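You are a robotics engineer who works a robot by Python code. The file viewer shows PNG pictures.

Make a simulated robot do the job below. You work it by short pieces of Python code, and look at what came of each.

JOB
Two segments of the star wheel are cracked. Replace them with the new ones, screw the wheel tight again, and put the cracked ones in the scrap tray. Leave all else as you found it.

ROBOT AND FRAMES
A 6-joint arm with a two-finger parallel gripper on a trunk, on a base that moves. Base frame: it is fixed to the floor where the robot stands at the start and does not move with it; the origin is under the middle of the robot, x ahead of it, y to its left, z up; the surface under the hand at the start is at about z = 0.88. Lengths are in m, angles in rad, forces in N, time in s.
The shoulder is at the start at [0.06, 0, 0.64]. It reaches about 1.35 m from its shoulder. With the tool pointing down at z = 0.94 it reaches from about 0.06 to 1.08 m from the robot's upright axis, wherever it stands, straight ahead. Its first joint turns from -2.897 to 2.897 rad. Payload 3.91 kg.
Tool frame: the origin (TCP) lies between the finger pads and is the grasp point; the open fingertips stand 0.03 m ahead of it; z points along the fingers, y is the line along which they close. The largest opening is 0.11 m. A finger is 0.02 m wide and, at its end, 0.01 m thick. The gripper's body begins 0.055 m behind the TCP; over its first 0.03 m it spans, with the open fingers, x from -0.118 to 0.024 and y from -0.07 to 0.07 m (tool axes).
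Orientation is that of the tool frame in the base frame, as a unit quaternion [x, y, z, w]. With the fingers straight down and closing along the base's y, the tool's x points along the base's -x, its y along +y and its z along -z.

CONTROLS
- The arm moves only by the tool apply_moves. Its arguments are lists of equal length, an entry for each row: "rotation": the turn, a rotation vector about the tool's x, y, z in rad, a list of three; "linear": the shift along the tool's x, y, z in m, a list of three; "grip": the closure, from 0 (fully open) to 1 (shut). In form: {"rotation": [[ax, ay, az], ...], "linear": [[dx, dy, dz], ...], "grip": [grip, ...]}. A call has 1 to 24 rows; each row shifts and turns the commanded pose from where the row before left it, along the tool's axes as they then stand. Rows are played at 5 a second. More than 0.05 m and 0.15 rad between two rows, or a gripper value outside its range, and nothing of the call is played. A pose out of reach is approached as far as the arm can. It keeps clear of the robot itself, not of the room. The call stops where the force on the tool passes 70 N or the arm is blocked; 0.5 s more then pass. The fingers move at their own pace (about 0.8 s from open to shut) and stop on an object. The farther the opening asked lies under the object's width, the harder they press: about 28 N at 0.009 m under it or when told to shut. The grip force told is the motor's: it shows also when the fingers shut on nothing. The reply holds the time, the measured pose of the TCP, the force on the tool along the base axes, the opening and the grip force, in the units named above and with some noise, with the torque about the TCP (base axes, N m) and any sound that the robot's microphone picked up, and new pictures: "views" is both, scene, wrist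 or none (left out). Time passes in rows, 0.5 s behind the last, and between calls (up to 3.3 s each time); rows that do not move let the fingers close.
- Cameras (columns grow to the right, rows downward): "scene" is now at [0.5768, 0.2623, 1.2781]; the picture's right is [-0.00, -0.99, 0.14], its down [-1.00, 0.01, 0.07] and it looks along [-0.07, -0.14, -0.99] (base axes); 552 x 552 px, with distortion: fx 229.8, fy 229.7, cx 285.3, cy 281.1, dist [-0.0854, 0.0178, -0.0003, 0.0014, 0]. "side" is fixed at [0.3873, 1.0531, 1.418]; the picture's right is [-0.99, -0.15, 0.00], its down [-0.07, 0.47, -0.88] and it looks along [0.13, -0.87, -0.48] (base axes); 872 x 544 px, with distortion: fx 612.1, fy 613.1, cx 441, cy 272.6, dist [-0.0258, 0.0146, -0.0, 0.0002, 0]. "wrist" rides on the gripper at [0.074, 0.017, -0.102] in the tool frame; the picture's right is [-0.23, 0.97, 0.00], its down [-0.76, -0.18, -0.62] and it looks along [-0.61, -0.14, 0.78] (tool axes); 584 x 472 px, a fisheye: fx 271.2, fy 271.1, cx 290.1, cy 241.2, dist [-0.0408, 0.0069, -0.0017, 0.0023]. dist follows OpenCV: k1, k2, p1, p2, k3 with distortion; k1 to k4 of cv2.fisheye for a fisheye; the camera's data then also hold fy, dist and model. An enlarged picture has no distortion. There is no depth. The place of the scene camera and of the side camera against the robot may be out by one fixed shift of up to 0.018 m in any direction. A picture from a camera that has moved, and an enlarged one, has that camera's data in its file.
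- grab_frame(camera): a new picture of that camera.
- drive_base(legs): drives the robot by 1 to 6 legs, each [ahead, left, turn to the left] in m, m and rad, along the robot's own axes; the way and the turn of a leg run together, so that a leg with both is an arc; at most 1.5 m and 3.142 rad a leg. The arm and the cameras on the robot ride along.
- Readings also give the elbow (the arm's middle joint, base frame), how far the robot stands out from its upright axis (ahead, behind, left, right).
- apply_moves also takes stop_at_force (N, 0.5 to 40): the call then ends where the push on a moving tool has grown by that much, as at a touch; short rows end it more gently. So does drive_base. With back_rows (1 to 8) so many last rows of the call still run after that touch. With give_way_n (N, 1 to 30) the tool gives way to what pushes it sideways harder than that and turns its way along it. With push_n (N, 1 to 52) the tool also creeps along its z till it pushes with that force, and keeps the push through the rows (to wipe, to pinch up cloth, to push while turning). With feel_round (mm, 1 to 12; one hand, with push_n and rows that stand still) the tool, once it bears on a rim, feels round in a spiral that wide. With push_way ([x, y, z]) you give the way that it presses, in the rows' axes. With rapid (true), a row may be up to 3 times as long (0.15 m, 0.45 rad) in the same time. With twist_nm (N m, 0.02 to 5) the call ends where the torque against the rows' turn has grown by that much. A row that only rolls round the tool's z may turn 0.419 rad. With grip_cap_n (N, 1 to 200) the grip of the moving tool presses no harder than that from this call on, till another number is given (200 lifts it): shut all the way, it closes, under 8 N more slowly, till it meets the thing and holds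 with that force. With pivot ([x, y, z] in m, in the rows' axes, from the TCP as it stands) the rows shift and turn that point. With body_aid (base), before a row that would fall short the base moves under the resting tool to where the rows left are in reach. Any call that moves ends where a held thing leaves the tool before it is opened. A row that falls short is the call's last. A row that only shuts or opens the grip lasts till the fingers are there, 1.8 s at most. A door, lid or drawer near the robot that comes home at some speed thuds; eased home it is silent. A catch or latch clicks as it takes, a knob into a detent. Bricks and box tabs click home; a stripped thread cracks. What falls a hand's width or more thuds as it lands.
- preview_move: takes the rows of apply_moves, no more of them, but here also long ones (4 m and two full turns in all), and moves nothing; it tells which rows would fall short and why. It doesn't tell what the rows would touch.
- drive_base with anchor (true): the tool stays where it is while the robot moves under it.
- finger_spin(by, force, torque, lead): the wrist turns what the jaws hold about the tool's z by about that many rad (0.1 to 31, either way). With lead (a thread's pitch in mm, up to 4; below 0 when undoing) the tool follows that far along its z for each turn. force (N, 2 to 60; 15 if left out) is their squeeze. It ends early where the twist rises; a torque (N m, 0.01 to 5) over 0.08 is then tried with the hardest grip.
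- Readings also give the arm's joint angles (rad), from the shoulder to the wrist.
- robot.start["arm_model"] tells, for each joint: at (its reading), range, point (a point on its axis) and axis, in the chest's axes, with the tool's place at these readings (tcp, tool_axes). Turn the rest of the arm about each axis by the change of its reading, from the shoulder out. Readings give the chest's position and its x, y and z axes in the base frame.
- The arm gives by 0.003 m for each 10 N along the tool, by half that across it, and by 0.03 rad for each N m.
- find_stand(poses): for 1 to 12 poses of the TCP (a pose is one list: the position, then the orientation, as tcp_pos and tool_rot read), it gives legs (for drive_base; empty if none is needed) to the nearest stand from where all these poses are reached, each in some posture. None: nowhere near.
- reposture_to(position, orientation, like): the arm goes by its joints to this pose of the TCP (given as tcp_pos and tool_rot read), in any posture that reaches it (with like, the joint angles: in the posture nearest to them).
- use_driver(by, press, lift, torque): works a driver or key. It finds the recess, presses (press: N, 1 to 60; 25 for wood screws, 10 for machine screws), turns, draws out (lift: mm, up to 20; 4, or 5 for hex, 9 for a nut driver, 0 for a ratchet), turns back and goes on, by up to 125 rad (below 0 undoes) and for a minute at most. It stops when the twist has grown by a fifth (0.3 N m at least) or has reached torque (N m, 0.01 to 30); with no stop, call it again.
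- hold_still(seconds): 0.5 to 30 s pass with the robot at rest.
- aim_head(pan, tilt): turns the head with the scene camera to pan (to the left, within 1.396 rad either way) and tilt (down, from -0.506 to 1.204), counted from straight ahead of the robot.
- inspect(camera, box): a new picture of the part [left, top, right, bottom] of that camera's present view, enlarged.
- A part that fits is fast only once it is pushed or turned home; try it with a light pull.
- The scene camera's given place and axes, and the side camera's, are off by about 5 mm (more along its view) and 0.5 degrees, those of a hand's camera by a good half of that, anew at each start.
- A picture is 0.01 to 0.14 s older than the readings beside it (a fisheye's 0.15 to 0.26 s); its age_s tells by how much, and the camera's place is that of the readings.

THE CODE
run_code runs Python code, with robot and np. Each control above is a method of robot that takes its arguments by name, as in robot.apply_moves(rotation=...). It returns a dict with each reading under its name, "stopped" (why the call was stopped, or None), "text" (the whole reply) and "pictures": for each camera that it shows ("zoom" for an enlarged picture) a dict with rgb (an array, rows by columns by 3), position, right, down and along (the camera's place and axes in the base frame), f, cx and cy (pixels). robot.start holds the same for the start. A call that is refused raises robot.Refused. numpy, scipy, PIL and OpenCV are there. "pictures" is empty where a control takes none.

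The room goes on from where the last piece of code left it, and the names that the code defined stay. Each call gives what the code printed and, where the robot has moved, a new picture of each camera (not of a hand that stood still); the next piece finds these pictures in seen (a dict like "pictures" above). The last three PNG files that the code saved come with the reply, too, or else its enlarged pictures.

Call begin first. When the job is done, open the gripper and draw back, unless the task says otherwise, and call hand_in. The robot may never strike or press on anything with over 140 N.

Request:
begin()

```text
The code runs in /workdir/runs/start0.
time: 0.0
tcp_pos: [0.4752, 0.2789, 1.261]
tool_rot: [0.001, 1.0, -0.001, 0.0]
ft_force: [0.2, -1.2, -0.9]
torque: [0.01, 0.02, -0.01]
grip_width: 0.1101
grip_force: 0.0
joint angles: [-0.593, -0.08, 0.0, 1.3, -0.003, 1.918, 0.593]
elbow: [0.0576, 0.0007, 1.2342]
robot x, y, heading: [-0.0013, 0.001, -0.004]
stands out: [0.598, 0.305, 0.349, 0.305]
chest position: [0.0614, -0.0004, 0.6389]
chest axes: [[1.0, 0.0, -0.0022], [0.0, 1.0, -0.0008], [0.0022, 0.0008, 1.0]]
head pan, tilt: [-0.145, 0.07]
at 0 s; pictures: scene, wrist, side
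```

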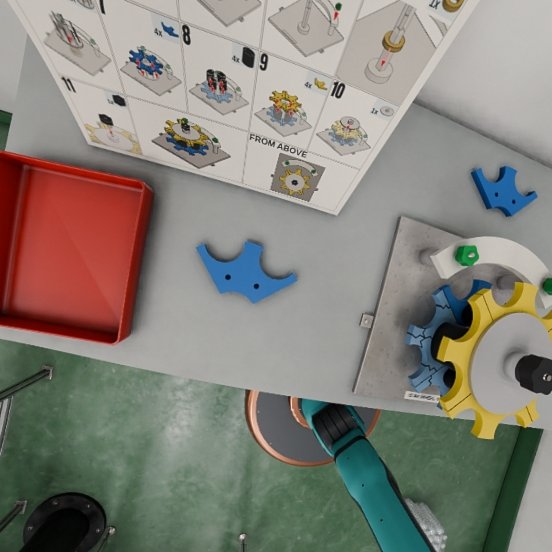

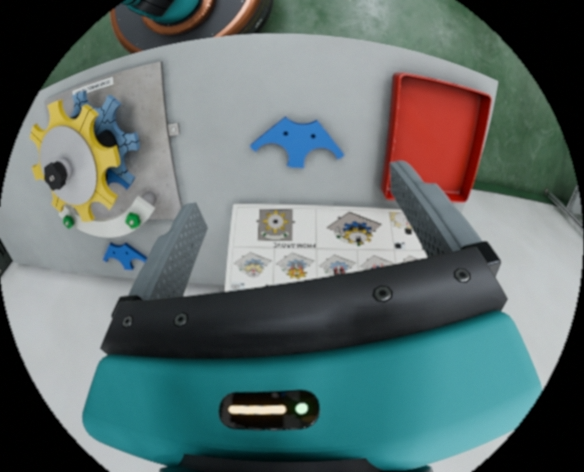

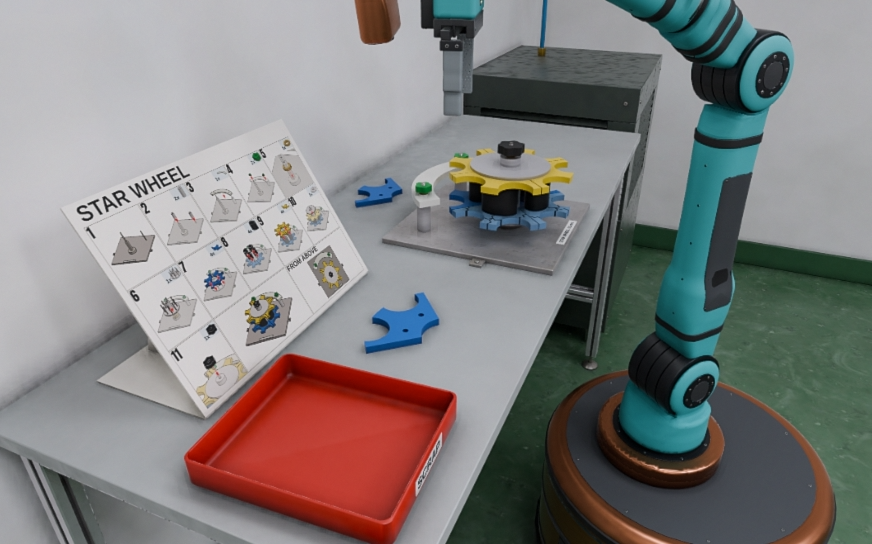

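```python
from PIL import Image
import cv2
print(robot.start.keys())
print(robot.start["arm_model"])
def save(p,name):
    Image.fromarray(np.asarray(p['rgb']).astype(np.uint8)).save(name)
r=robot.inspect(camera='side',box=[60,110,380,430]); save(r['pictures']['zoom'],'a.png')
print({k:v for k,v in r['pictures']['zoom'].items() if k!='rgb'}, r['pictures']['zoom']['rgb'].shape)
r=robot.inspect(camera='side',box=[400,120,600,280]); save(r['pictures']['zoom'],'b.png')
r=robot.inspect(camera='scene',box=[380,240,552,450]); save(r['pictures']['zoom'],'c.png')
```

```text
dict_keys(['stopped', 'text', 'time', 'tcp_pos', 'tool_rot', 'ft_force', 'torque', 'grip_width', 'grip_force', 'joint angles', 'elbow', 'robot x, y, heading', 'stands out', 'chest position', 'chest axes', 'head pan, tilt', 'pictures', 'arm_model'])
{'at': [-0.59376, -0.08098, 0.0, 1.30027, -0.00297, 1.91864, 0.59271], 'range': [[-2.86234, 2.86234], [-1.46608, 2.05949], [0.0, 0.0], [0.03491, 2.56563], [-2.86234, 2.86234], [-2.00713, 2.00713], [-3.00197, 3.00197]], 'point': [[-0.0011, -0.0004, -0.1493], [-0.0014, -0.0005, 0.0007], [-0.0137, -0.0087, 0.1779], [-0.0043, -0.0021, 0.5952], [0.1185, 0.0809, 0.6993], [0.4078, 0.2762, 0.8282], [0.4083, 0.2763, 0.7582]], 'axis': [[0.0022, 0.0008, -1.0], [-0.5595, 0.8288, -0.0005], [0.0, 0.0, 0.0], [-0.5595, 0.8288, -0.0005], [0.7774, 0.525, 0.3465], [-0.5587, 0.8294, -0.0033], [0.0069, 0.0007, -1.0]], 'slides': [False, False, False, False, False, False, False], 'tcp': [0.4092, 0.2764, 0.6232], 'tool_axes': [[-1.0, -0.0002, -0.0069], [-0.0002, 1.0, 0.0007], [0.0069, 0.0007, -1.0]]}
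{'position': array([0.3873, 1.0531, 1.418 ]), 'right': array([-0.9889, -0.1487,  0.    ]), 'down': array([-0.071 ,  0.4722, -0.8786]), 'along': array([ 0.1307, -0.8689, -0.4775]), 'f': 1034.8, 'cx': 760.5, 'cy': 276.9, 'age_s': 0.104} (545, 872, 3)
at 0 s; pictures: a.png, b.png, c.png
```

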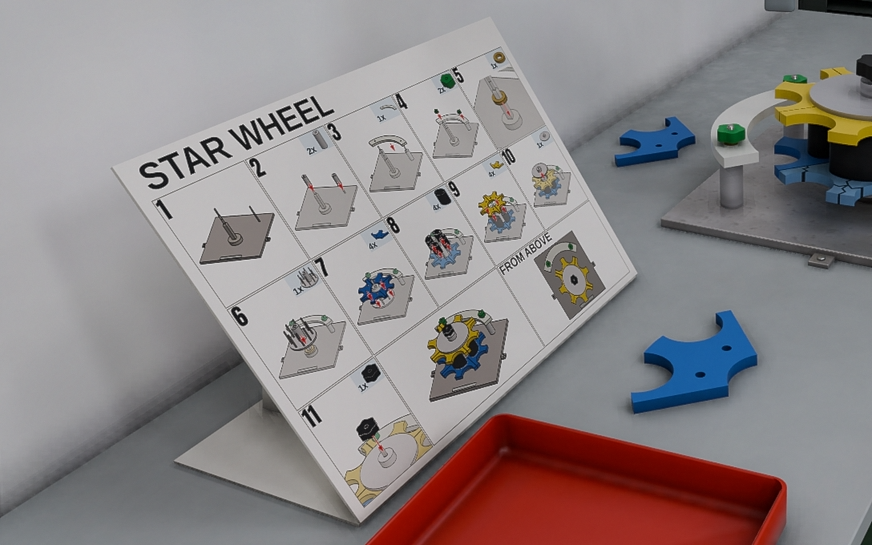

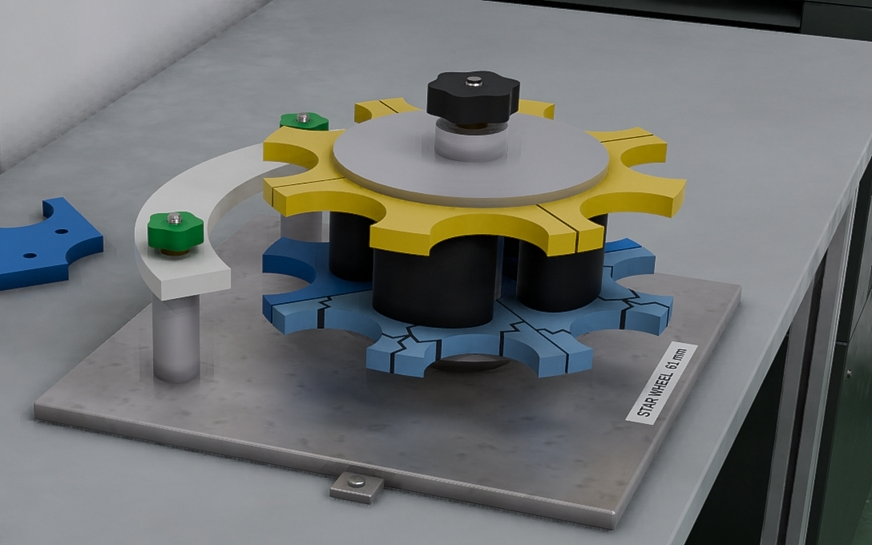

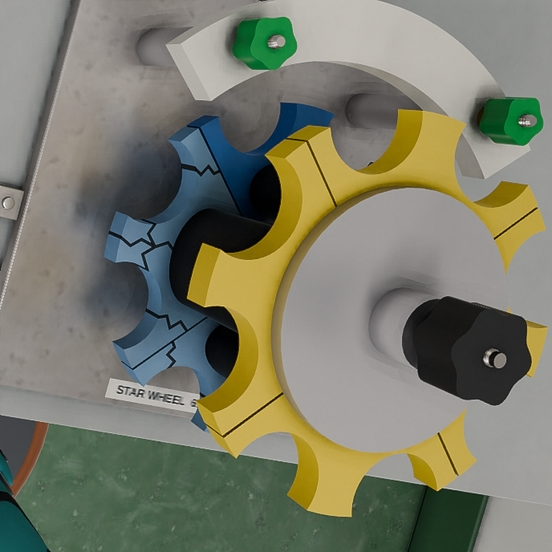

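```python
r=robot.inspect(camera='scene',box=[30,0,260,200]); save(r['pictures']['zoom'],'a.png')
r=robot.inspect(camera='scene',box=[230,0,460,220]); save(r['pictures']['zoom'],'b.png')
r=robot.inspect(camera='side',box=[140,230,290,380]); save(r['pictures']['zoom'],'c.png')
```

```text
at 0 s; pictures: a.png, b.png, c.png
```

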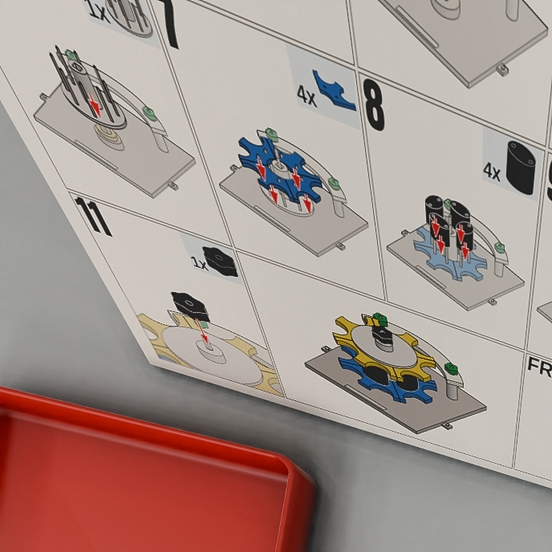

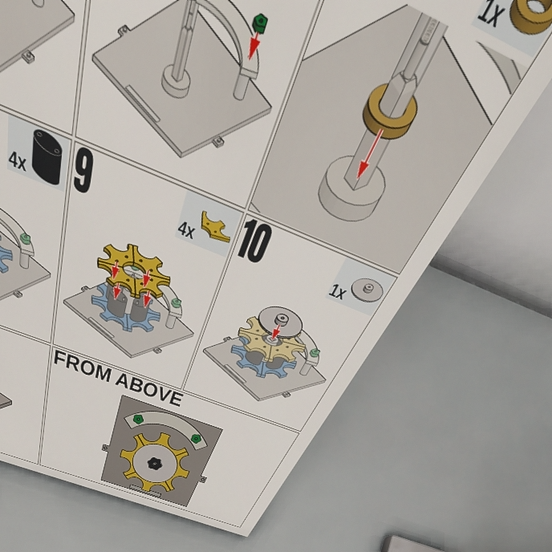

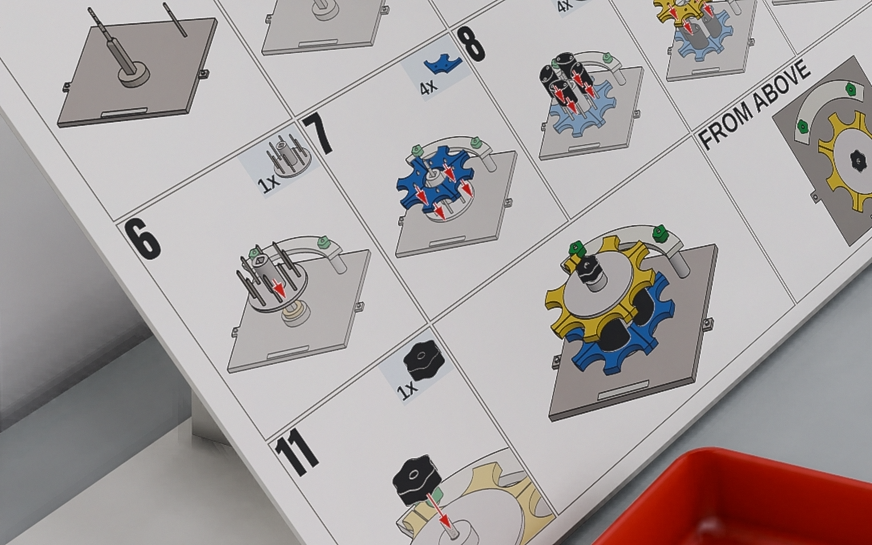

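```python
r=robot.inspect(camera='side',box=[90,170,250,280]); save(r['pictures']['zoom'],'a.png')
r=robot.inspect(camera='side',box=[200,130,350,260]); save(r['pictures']['zoom'],'b.png')
r=robot.inspect(camera='wrist',box=[20,50,200,280]); save(r['pictures']['zoom'],'c.png')
```

```text
at 0 s; pictures: a.png, b.png, c.png
```

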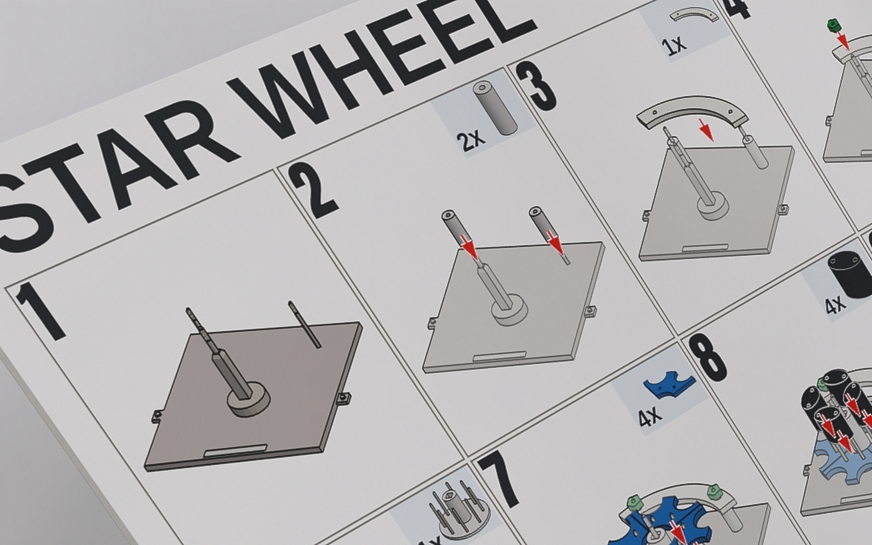

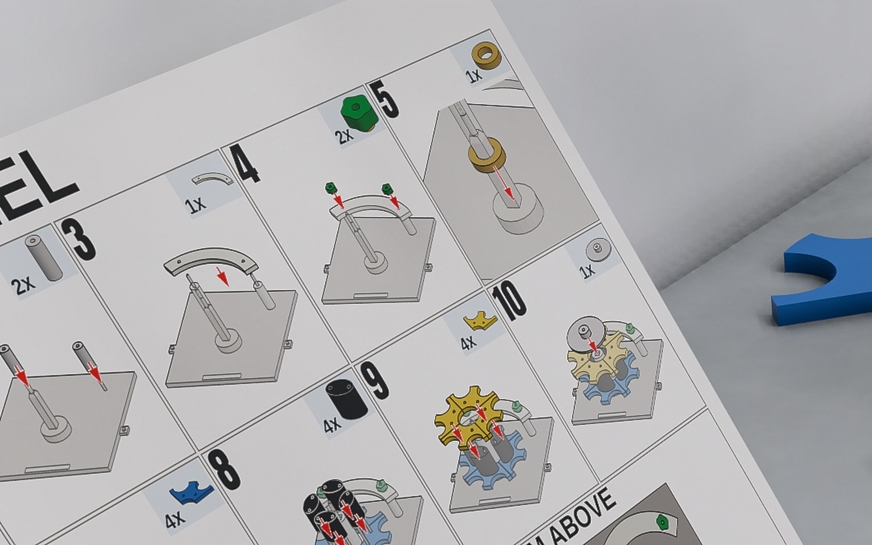

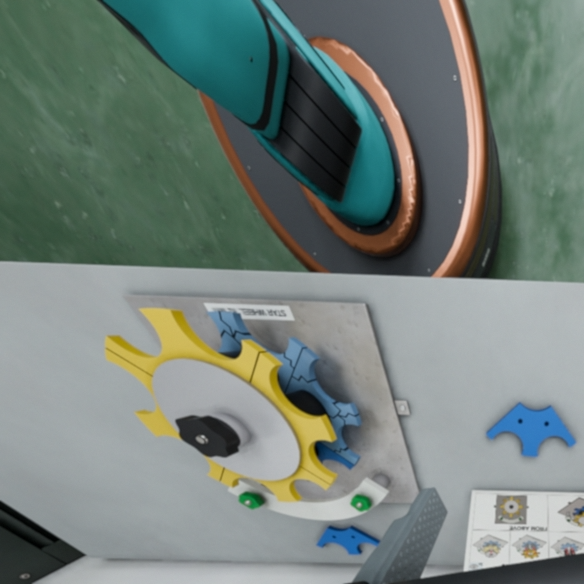

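```python
import time
from scipy.spatial.transform import Rotation as Rot
np.set_printoptions(precision=4,suppress=True)
for k,p in robot.start['pictures'].items():
    print(k,{a:b for a,b in p.items() if a!='rgb'},p['rgb'].shape)
def ray(p,u,v):
    f=p['f']; fy=p.get('fy',f)
    K=np.array([[f,0,p['cx']],[0,fy,p['cy']],[0,0,1.]])
    pt=np.array([[[u,v]]],float)
    if p.get('dist') is not None:
        d=np.array(p['dist'],float)
        if len(d)==4: xy=cv2.fisheye.undistortPoints(pt,K,d)[0,0]
        else: xy=cv2.undistortPointsIter(pt,K,d,None,None,(3,50,1e-9))[0,0]
    else: xy=np.array([(u-p['cx'])/f,(v-p['cy'])/fy])
    w=xy[0]*np.array(p['right'])+xy[1]*np.array(p['down'])+np.array(p['along'])
    return np.array(p['position'],float),w/np.linalg.norm(w)
def onz(p,u,v,z):
    o,w=ray(p,u,v); return o+w*(z-o[2])/w[2]
def tri(rs):
    A=np.zeros((3,3));b=np.zeros(3)
    for o,w in rs:
        M=np.eye(3)-np.outer(w,w);A+=M;b+=M@o
    x=np.linalg.solve(A,b)
    return x,[np.linalg.norm((np.eye(3)-np.outer(w,w))@(x-o)) for o,w in rs]
def proj(p,X):
    X=np.atleast_2d(X).astype(float)-np.array(p['position'])
    C=np.stack([X@np.array(p['right']),X@np.array(p['down']),X@np.array(p['along'])],1)
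    f=p['f']; fy=p.get('fy',f)
    K=np.array([[f,0,p['cx']],[0,fy,p['cy']],[0,0,1.]])
    if p.get('dist') is not None:
        d=np.array(p['dist'],float)
        if len(d)==4: return cv2.fisheye.projectPoints(C[None],np.zeros(3),np.zeros(3),K,d)[0][0]
        return cv2.projectPoints(C,np.zeros(3),np.zeros(3),K,d)[0][:,0]
    return np.stack([C[:,0]/C[:,2]*f+p['cx'],C[:,1]/C[:,2]*fy+p['cy']],1)
P=robot.start['pictures']
for n,a,b in [('knob',(547,377),(511,143)),('g1',(470,256),(424,185)),('seg1 h1',(228,277),(407,331)),('seg1 h2',(256,286),(421,323)),('plate c',(401,215),(383,238)),('plate c2',(354,390),(553,270)),('tray1',(153,190),(286,354)),('tray2',(128,343),(457,394))]:
    print(n,tri([ray(P['scene'],*a),ray(P['side'],*b)]))
```

```text
scene {'position': array([0.5768, 0.2623, 1.2781]), 'right': array([-0.0002, -0.9894,  0.145 ]), 'down': array([-0.9977,  0.01  ,  0.0667]), 'along': array([-0.0674, -0.1446, -0.9872]), 'f': 229.8, 'cx': 285.3, 'cy': 281.1, 'fy': 229.7, 'dist': array([-0.0854,  0.0178, -0.0003,  0.0014,  0.    ]), 'model': 'radial', 'age_s': 0.027} (552, 552, 3)
wrist {'position': array([0.4012, 0.2962, 1.3616]), 'right': array([ 0.2272,  0.9738, -0.0002]), 'down': array([ 0.7601, -0.1772,  0.6252]), 'along': array([ 0.6088, -0.1423, -0.7805]), 'f': 271.2, 'cx': 290.1, 'cy': 241.2, 'fy': 271.1, 'dist': array([-0.0408,  0.0069, -0.0017,  0.0023]), 'model': 'fisheye', 'age_s': 0.181} (472, 584, 3)
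side {'position': array([0.3873, 1.0531, 1.418 ]), 'right': array([-0.9889, -0.1487,  0.    ]), 'down': array([-0.071 ,  0.4722, -0.8786]), 'along': array([ 0.1307, -0.8689, -0.4775]), 'f': 612.1, 'cx': 441.0, 'cy': 272.6, 'fy': 613.1, 'dist': array([-0.0258,  0.0146, -0.    ,  0.0002,  0.    ]), 'model': 'radial', 'age_s': 0.104} (544, 872, 3)
knob (array([ 0.4283, -0.121 ,  1.0669]), [np.float64(0.004431169360299005), np.float64(0.004431169360298907)])
g1 (array([ 0.5894, -0.0523,  0.9999]), [np.float64(0.002573846540280593), np.float64(0.002573846540280553)])
seg1 h1 (array([0.5556, 0.2999, 0.8992]), [np.float64(0.003014684582217963), np.float64(0.003014684582217878)])
seg1 h2 (array([0.5408, 0.2549, 0.8859]), [np.float64(0.0014251867027626258), np.float64(0.0014251867027624298)])
plate c (array([ 0.664 , -0.001 ,  0.9063]), [np.float64(0.003452246007809804), np.float64(0.003452246007809716)])
plate c2 (array([0.3375, 0.0729, 0.8961]), [np.float64(0.0064933134654863904), np.float64(0.006493313465486504)])
tray1 (array([0.6944, 0.4094, 0.9189]), [np.float64(0.004790619157625944), np.float64(0.004790619157626159)])
tray2 (array([0.458 , 0.4541, 0.9167]), [np.float64(0.000980560820730933), np.float64(0.0009805608207311533)])
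at 0 s; pictures: none, as the robot has not moved
```

```python
S={'grip':0.0,'r':robot.start}
def Rdown(yaw):
    # tool pointing down; yaw = turn about base z from the start attitude
    return Rot.from_euler('z',yaw)*Rot.from_quat([0,1,0,0])
def upd(r):
    S['r']=r; return r
def pose():
    r=S['r']; return np.array(r['tcp_pos'],float),Rot.from_quat(r['tool_rot'])
def brief(r=None):
    r=r or S['r']
    R=Rot.from_quat(r['tool_rot']); e=(R*Rot.from_quat([0,1,0,0]).inv()).as_euler('xyz',degrees=True)
    print('t',r['time'],'pos',np.array(r['tcp_pos']),'rpy',np.round(e,2),'F',r['ft_force'],'T',r['torque'],'w',r['grip_width'],'gf',r['grip_force'],'stop',r['stopped'])
def rows_to(p0,R0,p1,R1,step=0.045,rstep=0.14,n=None):
    d=p1-p0; rv=(R0.inv()*R1).as_rotvec()
    if n is None: n=int(max(1,np.ceil(np.linalg.norm(d)/step),np.ceil(np.linalg.norm(rv)/rstep)))
    rot=[];lin=[];R=R0
    for i in range(n):
        lin.append(list(map(float,R.inv().apply(d/n)))); rot.append(list(map(float,rv/n))); R=R*Rot.from_rotvec(rv/n)
    return rot,lin
def move(p=None,R=None,grip=None,step=0.045,rstep=0.14,views='none',still=0,**kw):
    p0,R0=pose()
    p=p0 if p is None else np.array(p,float); R=R0 if R is None else R
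    if grip is not None: S['grip']=grip
    rot,lin=rows_to(p0,R0,p,R,step,rstep)
    rot+= [[0,0,0]]*still; lin+=[[0,0,0]]*still
    for i in range(0,len(rot),24):
        a,b=rot[i:i+24],lin[i:i+24]
        k=dict(kw)
        if views!='none' and i+24>=len(rot): k['views']=views
        r=upd(robot.apply_moves(rotation=a,linear=b,grip=[S['grip']]*len(a),**k))
        if r['stopped']: break
    return r
r=move([0.45,-0.05,1.26],Rdown(0)); print(r['text'])
```

```text
time: 3.0
tcp_pos: [0.4474, -0.0499, 1.2585]
tool_rot: [0.001, 1.0, -0.001, 0.0]
ft_force: [-0.4, -0.3, 0.6]
torque: [0.01, -0.04, -0.04]
grip_width: 0.1101
grip_force: 0.0
joint angles: [0.127, -0.255, 0.0, 1.459, 0.0, 1.934, -0.127]
elbow: [-0.0455, 0.0164, 1.2222]
joints allow a turn about the tool's z of: [2.618, -2.269]
robot x, y, heading: [-0.0013, 0.001, -0.004]
stands out: [0.572, 0.305, 0.305, 0.305]
chest position: [0.0626, -0.0006, 0.639]
chest axes: [[1.0, -0.0001, -0.0016], [0.0001, 1.0, 0.0001], [0.0016, -0.0001, 1.0]]
head pan, tilt: [-0.145, 0.07]
at 3 s; pictures: scene, wrist, side
```

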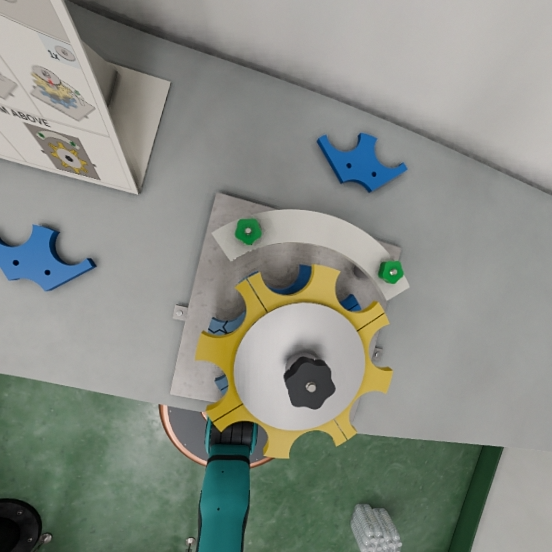

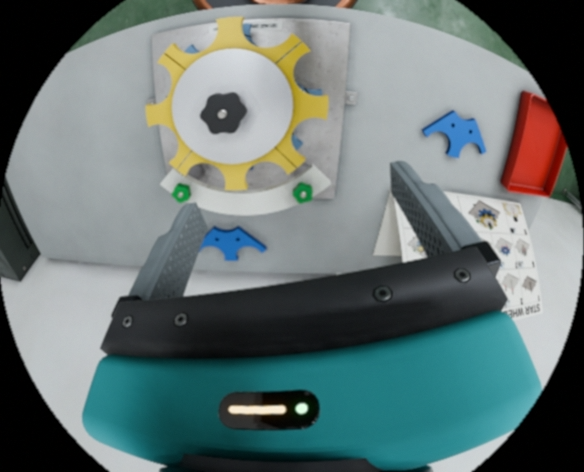

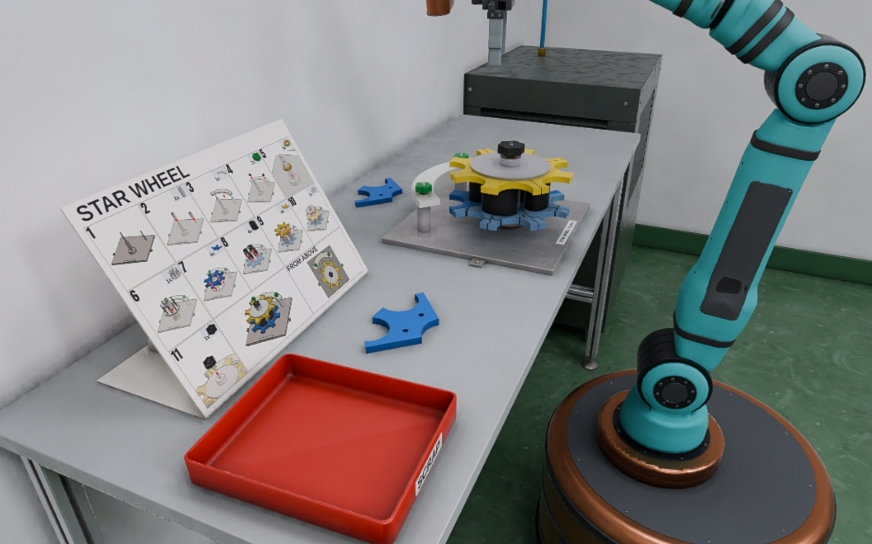

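```python
p,R=pose()
for k,q in seen.items():
    print(k,{a:b for a,b in q.items() if a!='rgb'})
    print(' tool frame',R.inv().apply(q['position']-p))
print(proj(P['side'],[P['scene']['position'],robot.start['tcp_pos'],P['wrist']['position']]))
print(proj(seen['side'],[seen['scene']['position'],p]))
V={'v0':robot.start['pictures'],'v1':dict(seen)}
r=robot.inspect(camera='side',box=[380,0,560,110]); save(r['pictures']['zoom'],'a.png')
for i in range(3):
    r=upd(robot.hold_still(seconds=0.5)); brief()
```

```text
scene {'position': array([ 0.5509, -0.0661,  1.2767]), 'right': array([-0.0001, -0.9894,  0.145 ]), 'down': array([-0.9977,  0.01  ,  0.0674]), 'along': array([-0.0682, -0.1446, -0.9871]), 'f': 229.8, 'cx': 285.3, 'cy': 281.1, 'fy': 229.7, 'dist': array([-0.0854,  0.0178, -0.0003,  0.0014,  0.    ]), 'model': 'radial', 'age_s': 0.03}
 tool frame [-0.1035 -0.016  -0.0182]
wrist {'position': array([ 0.3754, -0.0317,  1.36  ]), 'right': array([ 0.2264,  0.9741, -0.0004]), 'down': array([ 0.7602, -0.1764,  0.6254]), 'along': array([ 0.6091, -0.1419, -0.7804]), 'f': 271.2, 'cx': 290.1, 'cy': 241.2, 'fy': 271.1, 'dist': array([-0.0408,  0.0069, -0.0017,  0.0023]), 'model': 'fisheye', 'age_s': 0.183}
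 tool frame [ 0.072   0.0179 -0.1015]
side {'position': array([0.3873, 1.0531, 1.418 ]), 'right': array([-0.9889, -0.1487,  0.    ]), 'down': array([-0.071 ,  0.4722, -0.8786]), 'along': array([ 0.1307, -0.8689, -0.4775]), 'f': 612.1, 'cx': 441.0, 'cy': 272.6, 'fy': 613.1, 'dist': array([-0.0258,  0.0146, -0.    ,  0.0002,  0.    ]), 'model': 'radial', 'age_s': 0.107}
 tool frame [ 0.0623  1.1026 -0.1617]
[[386.3085  65.3986]
 [463.6954  84.1599]
 [528.6969  -1.882 ]]
[[443.6857  33.1826]
 [502.2184  46.9554]]
t 3.5 pos [ 0.4474 -0.0499  1.2586] rpy [-0.11 -0.   -0.11] F [0.5, 0.3, 0.0] T [-0.01, -0.02, 0.01] w 0.1101 gf 0.1 stop None
t 4.0 pos [ 0.4474 -0.0499  1.2586] rpy [-0.11 -0.   -0.11] F [0.0, -0.3, 0.4] T [-0.03, -0.01, -0.01] w 0.1101 gf 0.0 stop None
t 4.5 pos [ 0.4474 -0.0498  1.2586] rpy [-0.11 -0.   -0.11] F [-0.1, -0.4, -0.1] T [-0.01, 0.0, 0.02] w 0.1101 gf 0.0 stop None
at 5 s; pictures: scene, wrist, side, a.png
```

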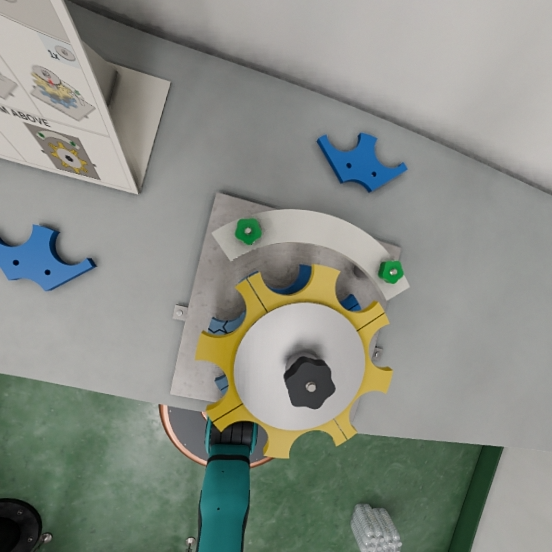

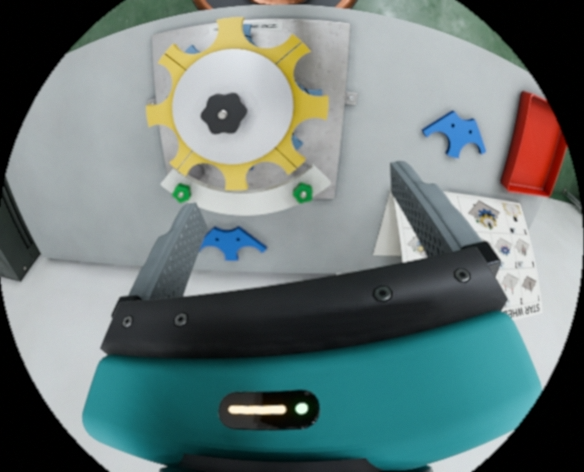

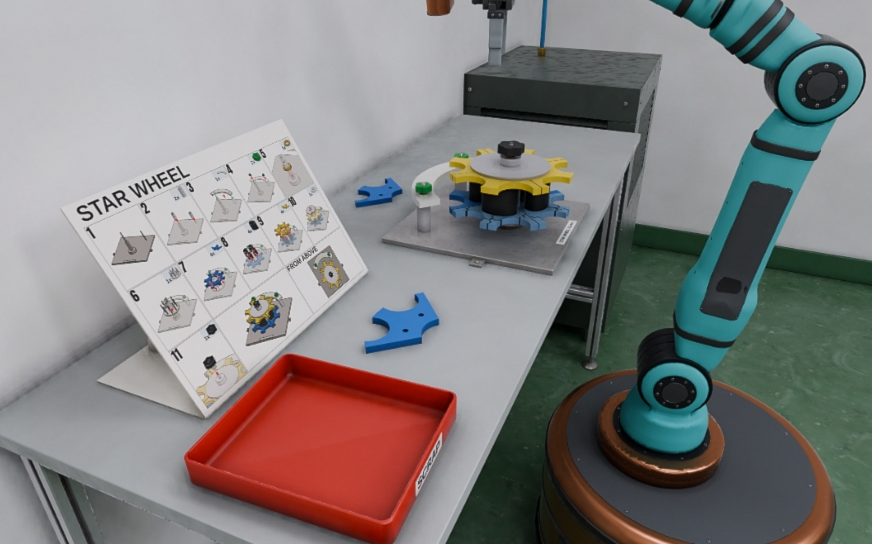

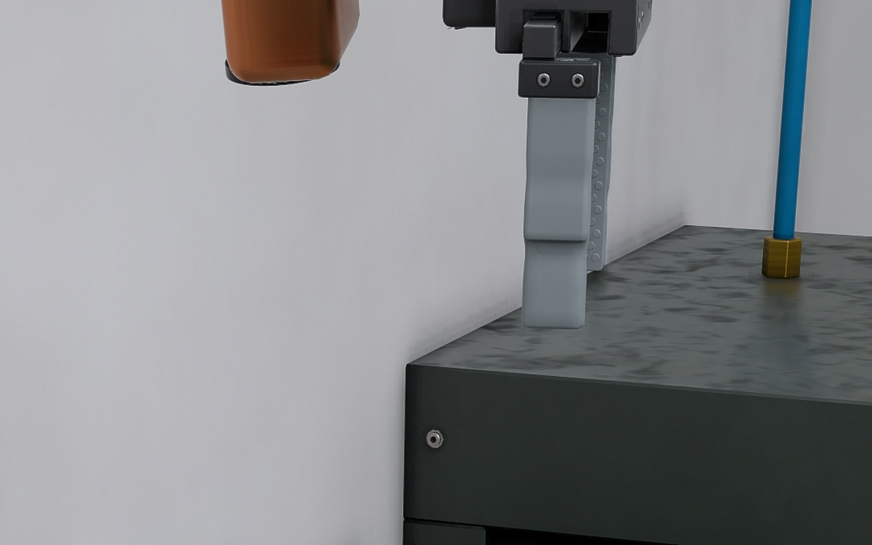

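```python
import pickle
def zoom(cam,box):
    return robot.inspect(camera=cam,box=[int(round(b)) for b in box])['pictures']['zoom']
def zoomat(cam,X,half,pic=None):
    pic=pic or robot.grab_frame(camera=cam)['pictures'][cam]
    u,v=proj(pic,X)[0]
    H,W=pic['rgb'].shape[:2]
    return zoom(cam,[max(0,u-half),max(0,v-half),min(W,u+half),min(H,v+half)])
def snap():
    r=upd(robot.hold_still(seconds=0.5))
    d={'r':{k:v for k,v in r.items() if k!='pictures'}}
    for c in ('scene','wrist'): d[c]=robot.grab_frame(camera=c)['pictures'][c]
    return d
C0=np.array([0.43,-0.115,1.05])
CAL=[]
def camview(cxy,z,yaw):
    R=Rdown(yaw); off=R.apply([-0.1025,-0.016,0])
    return np.array([cxy[0]-off[0],cxy[1]-off[1],z]),R
for cxy,z,yaw in [((0.45,-0.10),1.24,0),((0.50,-0.05),1.20,0.7),((0.45,-0.10),1.24,1.5),((0.50,-0.14),1.28,0),((0.48,-0.10),1.2,-0.8),((0.44,-0.10),1.24,-1.6)]:
    p,R=camview(cxy,z,yaw)
    move(p,R); d=snap(); d['cmd']=(p,R)
    d['z']=zoomat('scene',C0,70,d['scene'])
    CAL.append(d); brief()
    pp,RR=pose()
    print('   cmd',p,'scene in tool',RR.inv().apply(d['scene']['position']-pp),'wrist',RR.inv().apply(d['wrist']['position']-pp), d['r']['joint angles'])
def sheet(ims,name,cols=3):
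    h=max(i.shape[0] for i in ims); w=max(i.shape[1] for i in ims)
    rows=(len(ims)+cols-1)//cols
    o=np.zeros((rows*h,cols*w,3),np.uint8)
    for k,i in enumerate(ims): o[(k//cols)*h:(k//cols)*h+i.shape[0],(k%cols)*w:(k%cols)*w+i.shape[1]]=i
    Image.fromarray(o).save(name)
sheet([d['scene']['rgb'] for d in CAL],'a.png')
sheet([d['z']['rgb'] for d in CAL],'b.png')
```

```text
t 6.3 pos [ 0.3481 -0.0846  1.2411] rpy [-0.11 -0.   -0.11] F [0.5, 0.3, -0.1] T [0.02, 0.02, -0.01] w 0.1101 gf 0.0 stop None
   cmd [ 0.3475 -0.084   1.24  ] scene in tool [-0.102  -0.0168 -0.0192] wrist [ 0.074   0.0163 -0.1028] [0.29, -0.408, 0.0, 1.6, 0.0, 1.946, -0.29]
t 8.5 pos [ 0.4145 -0.1029  1.2   ] rpy [ 0.43 -0.16 40.24] F [0.1, -0.7, -0.5] T [0.02, -0.01, 0.02] w 0.1101 gf 0.1 stop None
   cmd [ 0.4113 -0.1038  1.2   ] scene in tool [-0.1013 -0.0164 -0.0178] wrist [ 0.0744  0.0177 -0.1028] [0.288, -0.328, 0.0, 1.63, 0.005, 1.841, -0.991]
t 10.9 pos [ 0.4252 -0.203   1.239 ] rpy [-0.48 -0.18 86.11] F [0.3, -0.4, -0.2] T [0.01, 0.0, -0.03] w 0.1101 gf 0.1 stop None
   cmd [ 0.4268 -0.2011  1.24  ] scene in tool [-0.1023 -0.0162 -0.018 ] wrist [ 0.0736  0.0167 -0.1018] [0.511, -0.23, 0.0, 1.478, 0.005, 1.887, -2.014]
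t 14.2 pos [ 0.3982 -0.1237  1.2797] rpy [0. 0. 0.] F [-0.2, 0.3, 0.5] T [0.02, -0.01, -0.01] w 0.1101 gf 0.0 stop None
   cmd [ 0.3975 -0.124   1.28  ] scene in tool [-0.1015 -0.0158 -0.0186] wrist [ 0.0747  0.018  -0.1021] [0.351, -0.288, 0.0, 1.44, -0.002, 1.986, -0.351]
t 16.7 pos [ 0.4207 -0.0151  1.2002] rpy [ -0.41   0.08 -45.8 ] F [0.4, -0.1, 0.4] T [0.0, 0.0, 0.0] w 0.1101 gf 0.1 stop None
   cmd [ 0.4201 -0.0153  1.2   ] scene in tool [-0.102  -0.0163 -0.0182] wrist [ 0.0741  0.0166 -0.1023] [0.038, -0.34, 0.0, 1.639, -0.005, 1.847, 0.757]
t 18.9 pos [0.4579 0.0024 1.2385] rpy [  0.     0.   -91.46] F [0.8, -0.5, 0.5] T [-0.01, 0.02, 0.01] w 0.1101 gf 0.1 stop None
   cmd [0.459 0.002 1.24 ] scene in tool [-0.1035 -0.0168 -0.0191] wrist [ 0.072   0.0165 -0.1025] [-0.003, -0.26, 0.0, 1.501, -0.002, 1.899, 1.6]
at 19 s; pictures: scene, wrist, side, a.png, b.png
```

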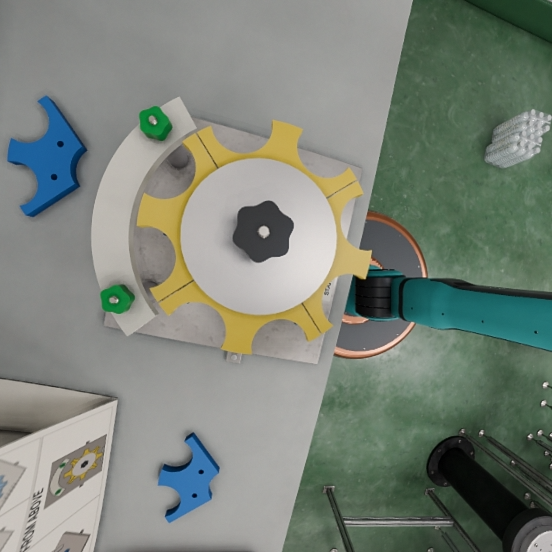

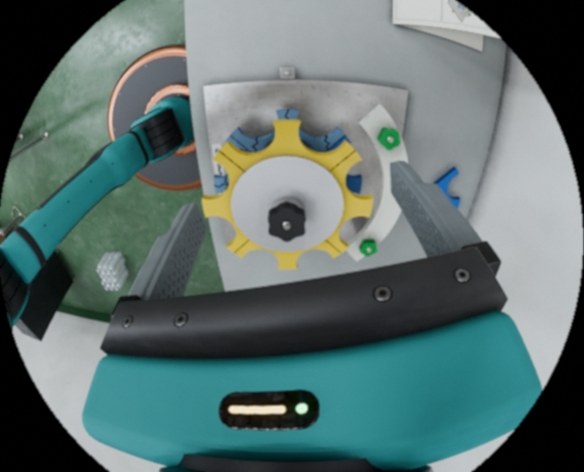

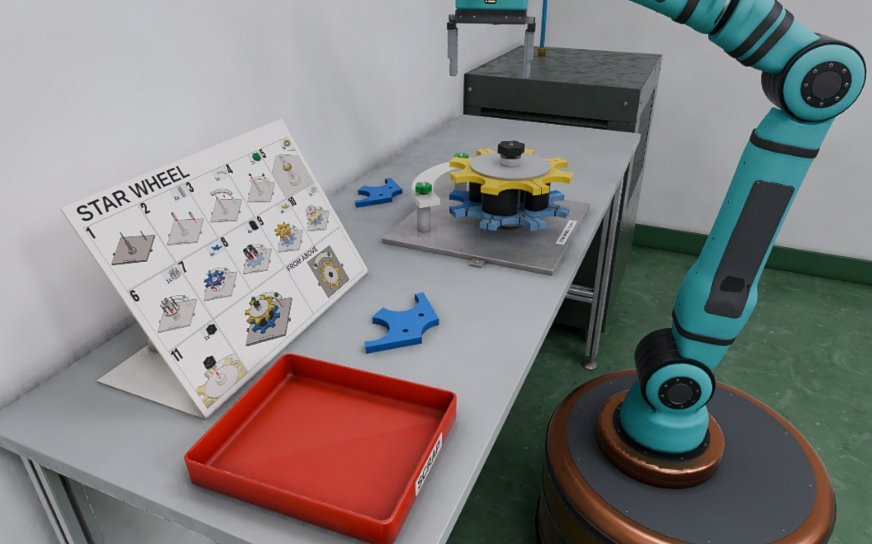

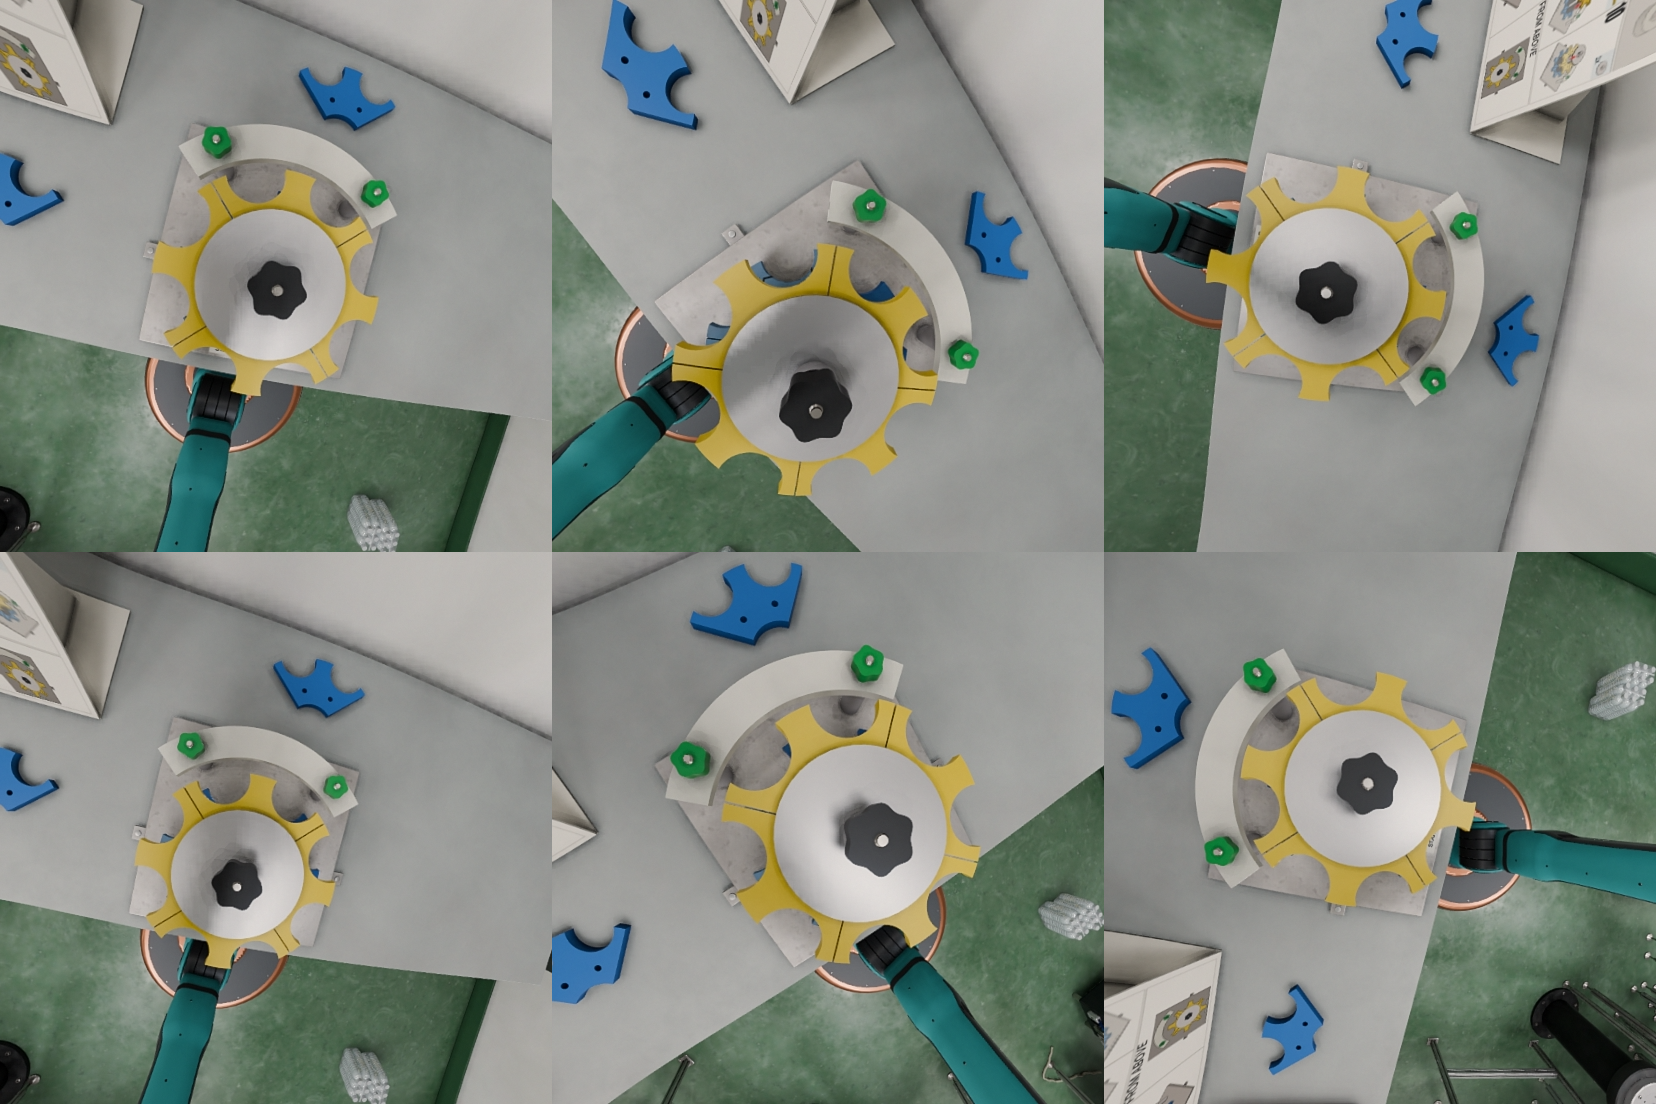

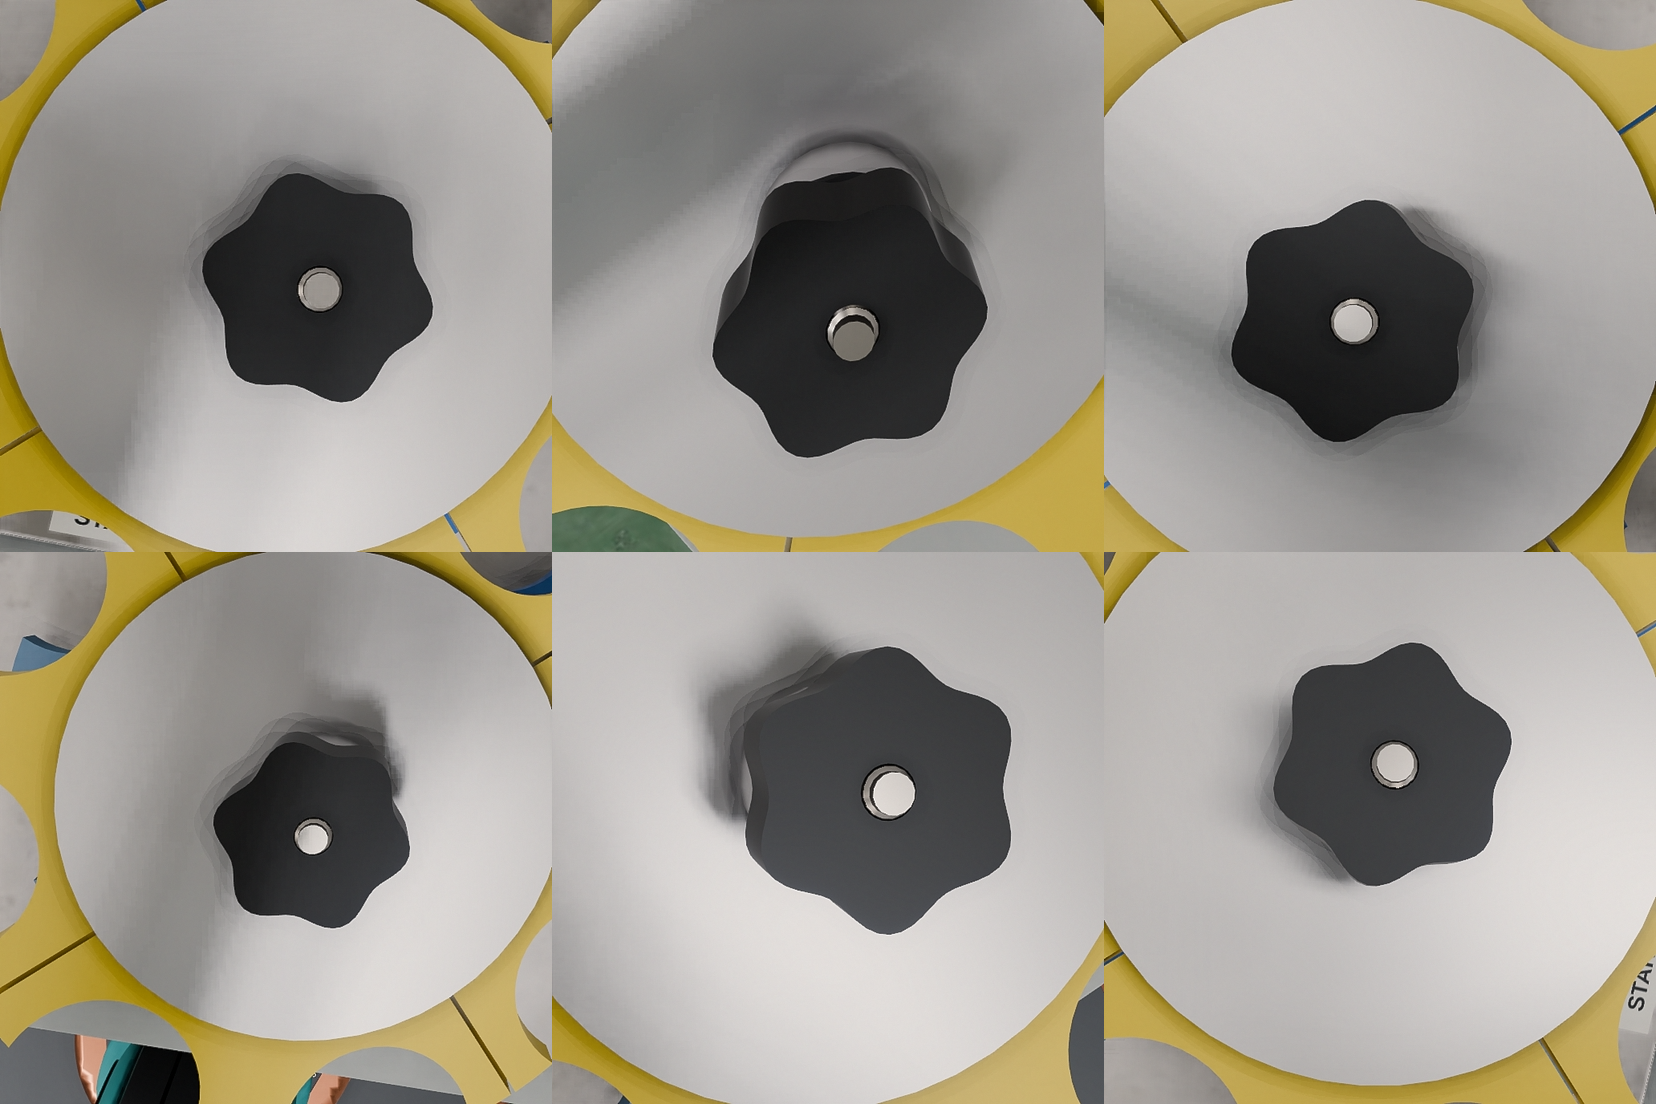

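```python
def camT(p):
    M=np.stack([p['right'],p['down'],p['along']],1).astype(float)
    return np.array(p['position'],float),Rot.from_matrix(M)
for d in CAL:
    ps,Rs=camT(d['scene']); pw,Rw=camT(d['wrist']); Rt=Rot.from_quat(d['r']['tool_rot'])
    print(Rs.inv().apply(pw-ps),(Rs.inv()*Rw).as_rotvec(),(Rt.inv()*Rs).as_rotvec(), (d['cmd'][1].inv()*Rs).as_rotvec())
stud=[(321,290),(854-552,340),(1352-1104,323),(313,838-552),(894-552,793-552),(1395-1104,762-552)]
rs=[ray(d['z'],*s) for d,s in zip(CAL,stud)]
print(tri(rs))
for d,s in zip(CAL,stud): print(onz(d['z'],*s,1.066), d['z']['f'],d['z']['cx'],d['z']['cy'],d['z']['along'])
```

```text
[-0.0212  0.1816 -0.0754] [ 0.1015  1.0211 -2.6908] [ 0.0592  0.1661 -1.5642] [ 0.0606  0.1677 -1.5621]
[-0.0217  0.1815 -0.0764] [ 0.0979  1.0221 -2.6895] [ 0.0591  0.1693 -1.5634] [ 0.0555  0.1613 -1.5661]
[-0.0208  0.1817 -0.0748] [ 0.1012  1.023  -2.6904] [ 0.0567  0.1684 -1.5634] [ 0.066   0.1724 -1.5655]
[-0.0211  0.1819 -0.075 ] [ 0.1022  1.023  -2.6915] [ 0.0602  0.1694 -1.5613] [ 0.0602  0.1694 -1.5613]
[-0.0206  0.1817 -0.0758] [ 0.1013  1.0232 -2.6902] [ 0.0591  0.1655 -1.5626] [ 0.0636  0.1721 -1.5628]
[-0.0206  0.1811 -0.075 ] [ 0.104   1.0253 -2.6915] [ 0.0595  0.1678 -1.5609] [ 0.0598  0.1677 -1.5647]
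(array([ 0.4266, -0.1252,  1.0626]), [np.float64(0.0017488640508333028), np.float64(0.0019161329039699446), np.float64(0.004029730426531921), np.float64(0.0017851529259123114), np.float64(0.002366730309063293), np.float64(0.00405256115577739)])
[ 0.4283 -0.1237  1.066 ] 886.4 349.5 252.2 [-0.0683 -0.1447 -0.9871]
[ 0.4271 -0.1222  1.066 ] 831.1 379.8 -152.3 [ 0.0372 -0.1484 -0.9882]
[ 0.4234 -0.1232  1.066 ] 875.0 491.2 276.2 [ 0.1459 -0.0781 -0.9862]
[ 0.4288 -0.1241  1.066 ] 863.9 495.8 81.6 [-0.0697 -0.1455 -0.9869]
[ 0.4294 -0.1264  1.066 ] 884.7 165.8 212.1 [-0.1553 -0.0545 -0.9864]
[ 0.4277 -0.1287  1.066 ] 880.7 373.7 403.9 [-0.1422  0.0728 -0.9872]
at 19 s; pictures: none, as the robot has not moved
```

```python
from scipy.optimize import least_squares
from scipy.sparse import lil_matrix
def normpts(p,uv):
    f=p['f']; fy=p.get('fy',f)
    K=np.array([[f,0,p['cx']],[0,fy,p['cy']],[0,0,1.]])
    pt=np.array(uv,float).reshape(-1,1,2)
    if p.get('dist') is not None:
        d=np.array(p['dist'],float)
        if len(d)==4: return cv2.fisheye.undistortPoints(pt,K,d)[:,0]
        return cv2.undistortPointsIter(pt,K,d,None,None,(3,50,1e-9))[:,0]
    return (pt[:,0]-[p['cx'],p['cy']])/[f,fy]
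sift=cv2.SIFT_create(contrastThreshold=0.015,enable_precise_upscale=True)
def feats(p):
    g=cv2.cvtColor(p['rgb'].astype(np.uint8),cv2.COLOR_RGB2GRAY)
    k,d=sift.detectAndCompute(g,None)
    uv=np.array([x.pt for x in k]); d=np.sqrt(d/d.sum(1,keepdims=True))
    return uv,d.astype(np.float32)
def tracks(pics,tol=0.008):
    F=[feats(p) for p in pics]; N=[normpts(p,f[0]) for p,f in zip(pics,F)]
    T=[camT(p) for p in pics]
    par={}
    def find(a):
        while par.setdefault(a,a)!=a: a=par[a]
        return a
    bf=cv2.BFMatcher()
    for i in range(len(pics)):
        for j in range(i+1,len(pics)):
            for m,n in bf.knnMatch(F[i][1],F[j][1],k=2):
                if m.distance<0.72*n.distance:
                    a=T[i][1].apply([*N[i][m.queryIdx],1]);b=T[j][1].apply([*N[j][m.trainIdx],1])
                    a/=np.linalg.norm(a);b/=np.linalg.norm(b)
                    if np.linalg.norm(np.cross(a,b))<0.01: 
                        pass
                    t=T[j][0]-T[i][0]
                    e=abs(np.dot(np.cross(a,b),t))/max(np.linalg.norm(np.cross(a,t)),1e-3)
                    if e<0.05+0.01/np.linalg.norm(t)*0.3: par[find((i,m.queryIdx))]=find((j,m.trainIdx))
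    G={}
    for a in list(par): G.setdefault(find(a),[]).append(a)
    out=[]
    for g in G.values():
        if len(set(a[0] for a in g))==len(g) and len(g)>=3: out.append([(i,N[i][k]) for i,k in g])
    return out
pics=[d['scene'] for d in CAL]+[V['v0']['scene'],V['v1']['scene']]
TR=tracks(pics); print(len(TR),[sum(any(o[0]==i for o in t) for t in TR) for i in range(len(pics))])
```

```text
356 [260, 121, 151, 205, 200, 231, 64, 185]
at 19 s; pictures: none, as the robot has not moved
```

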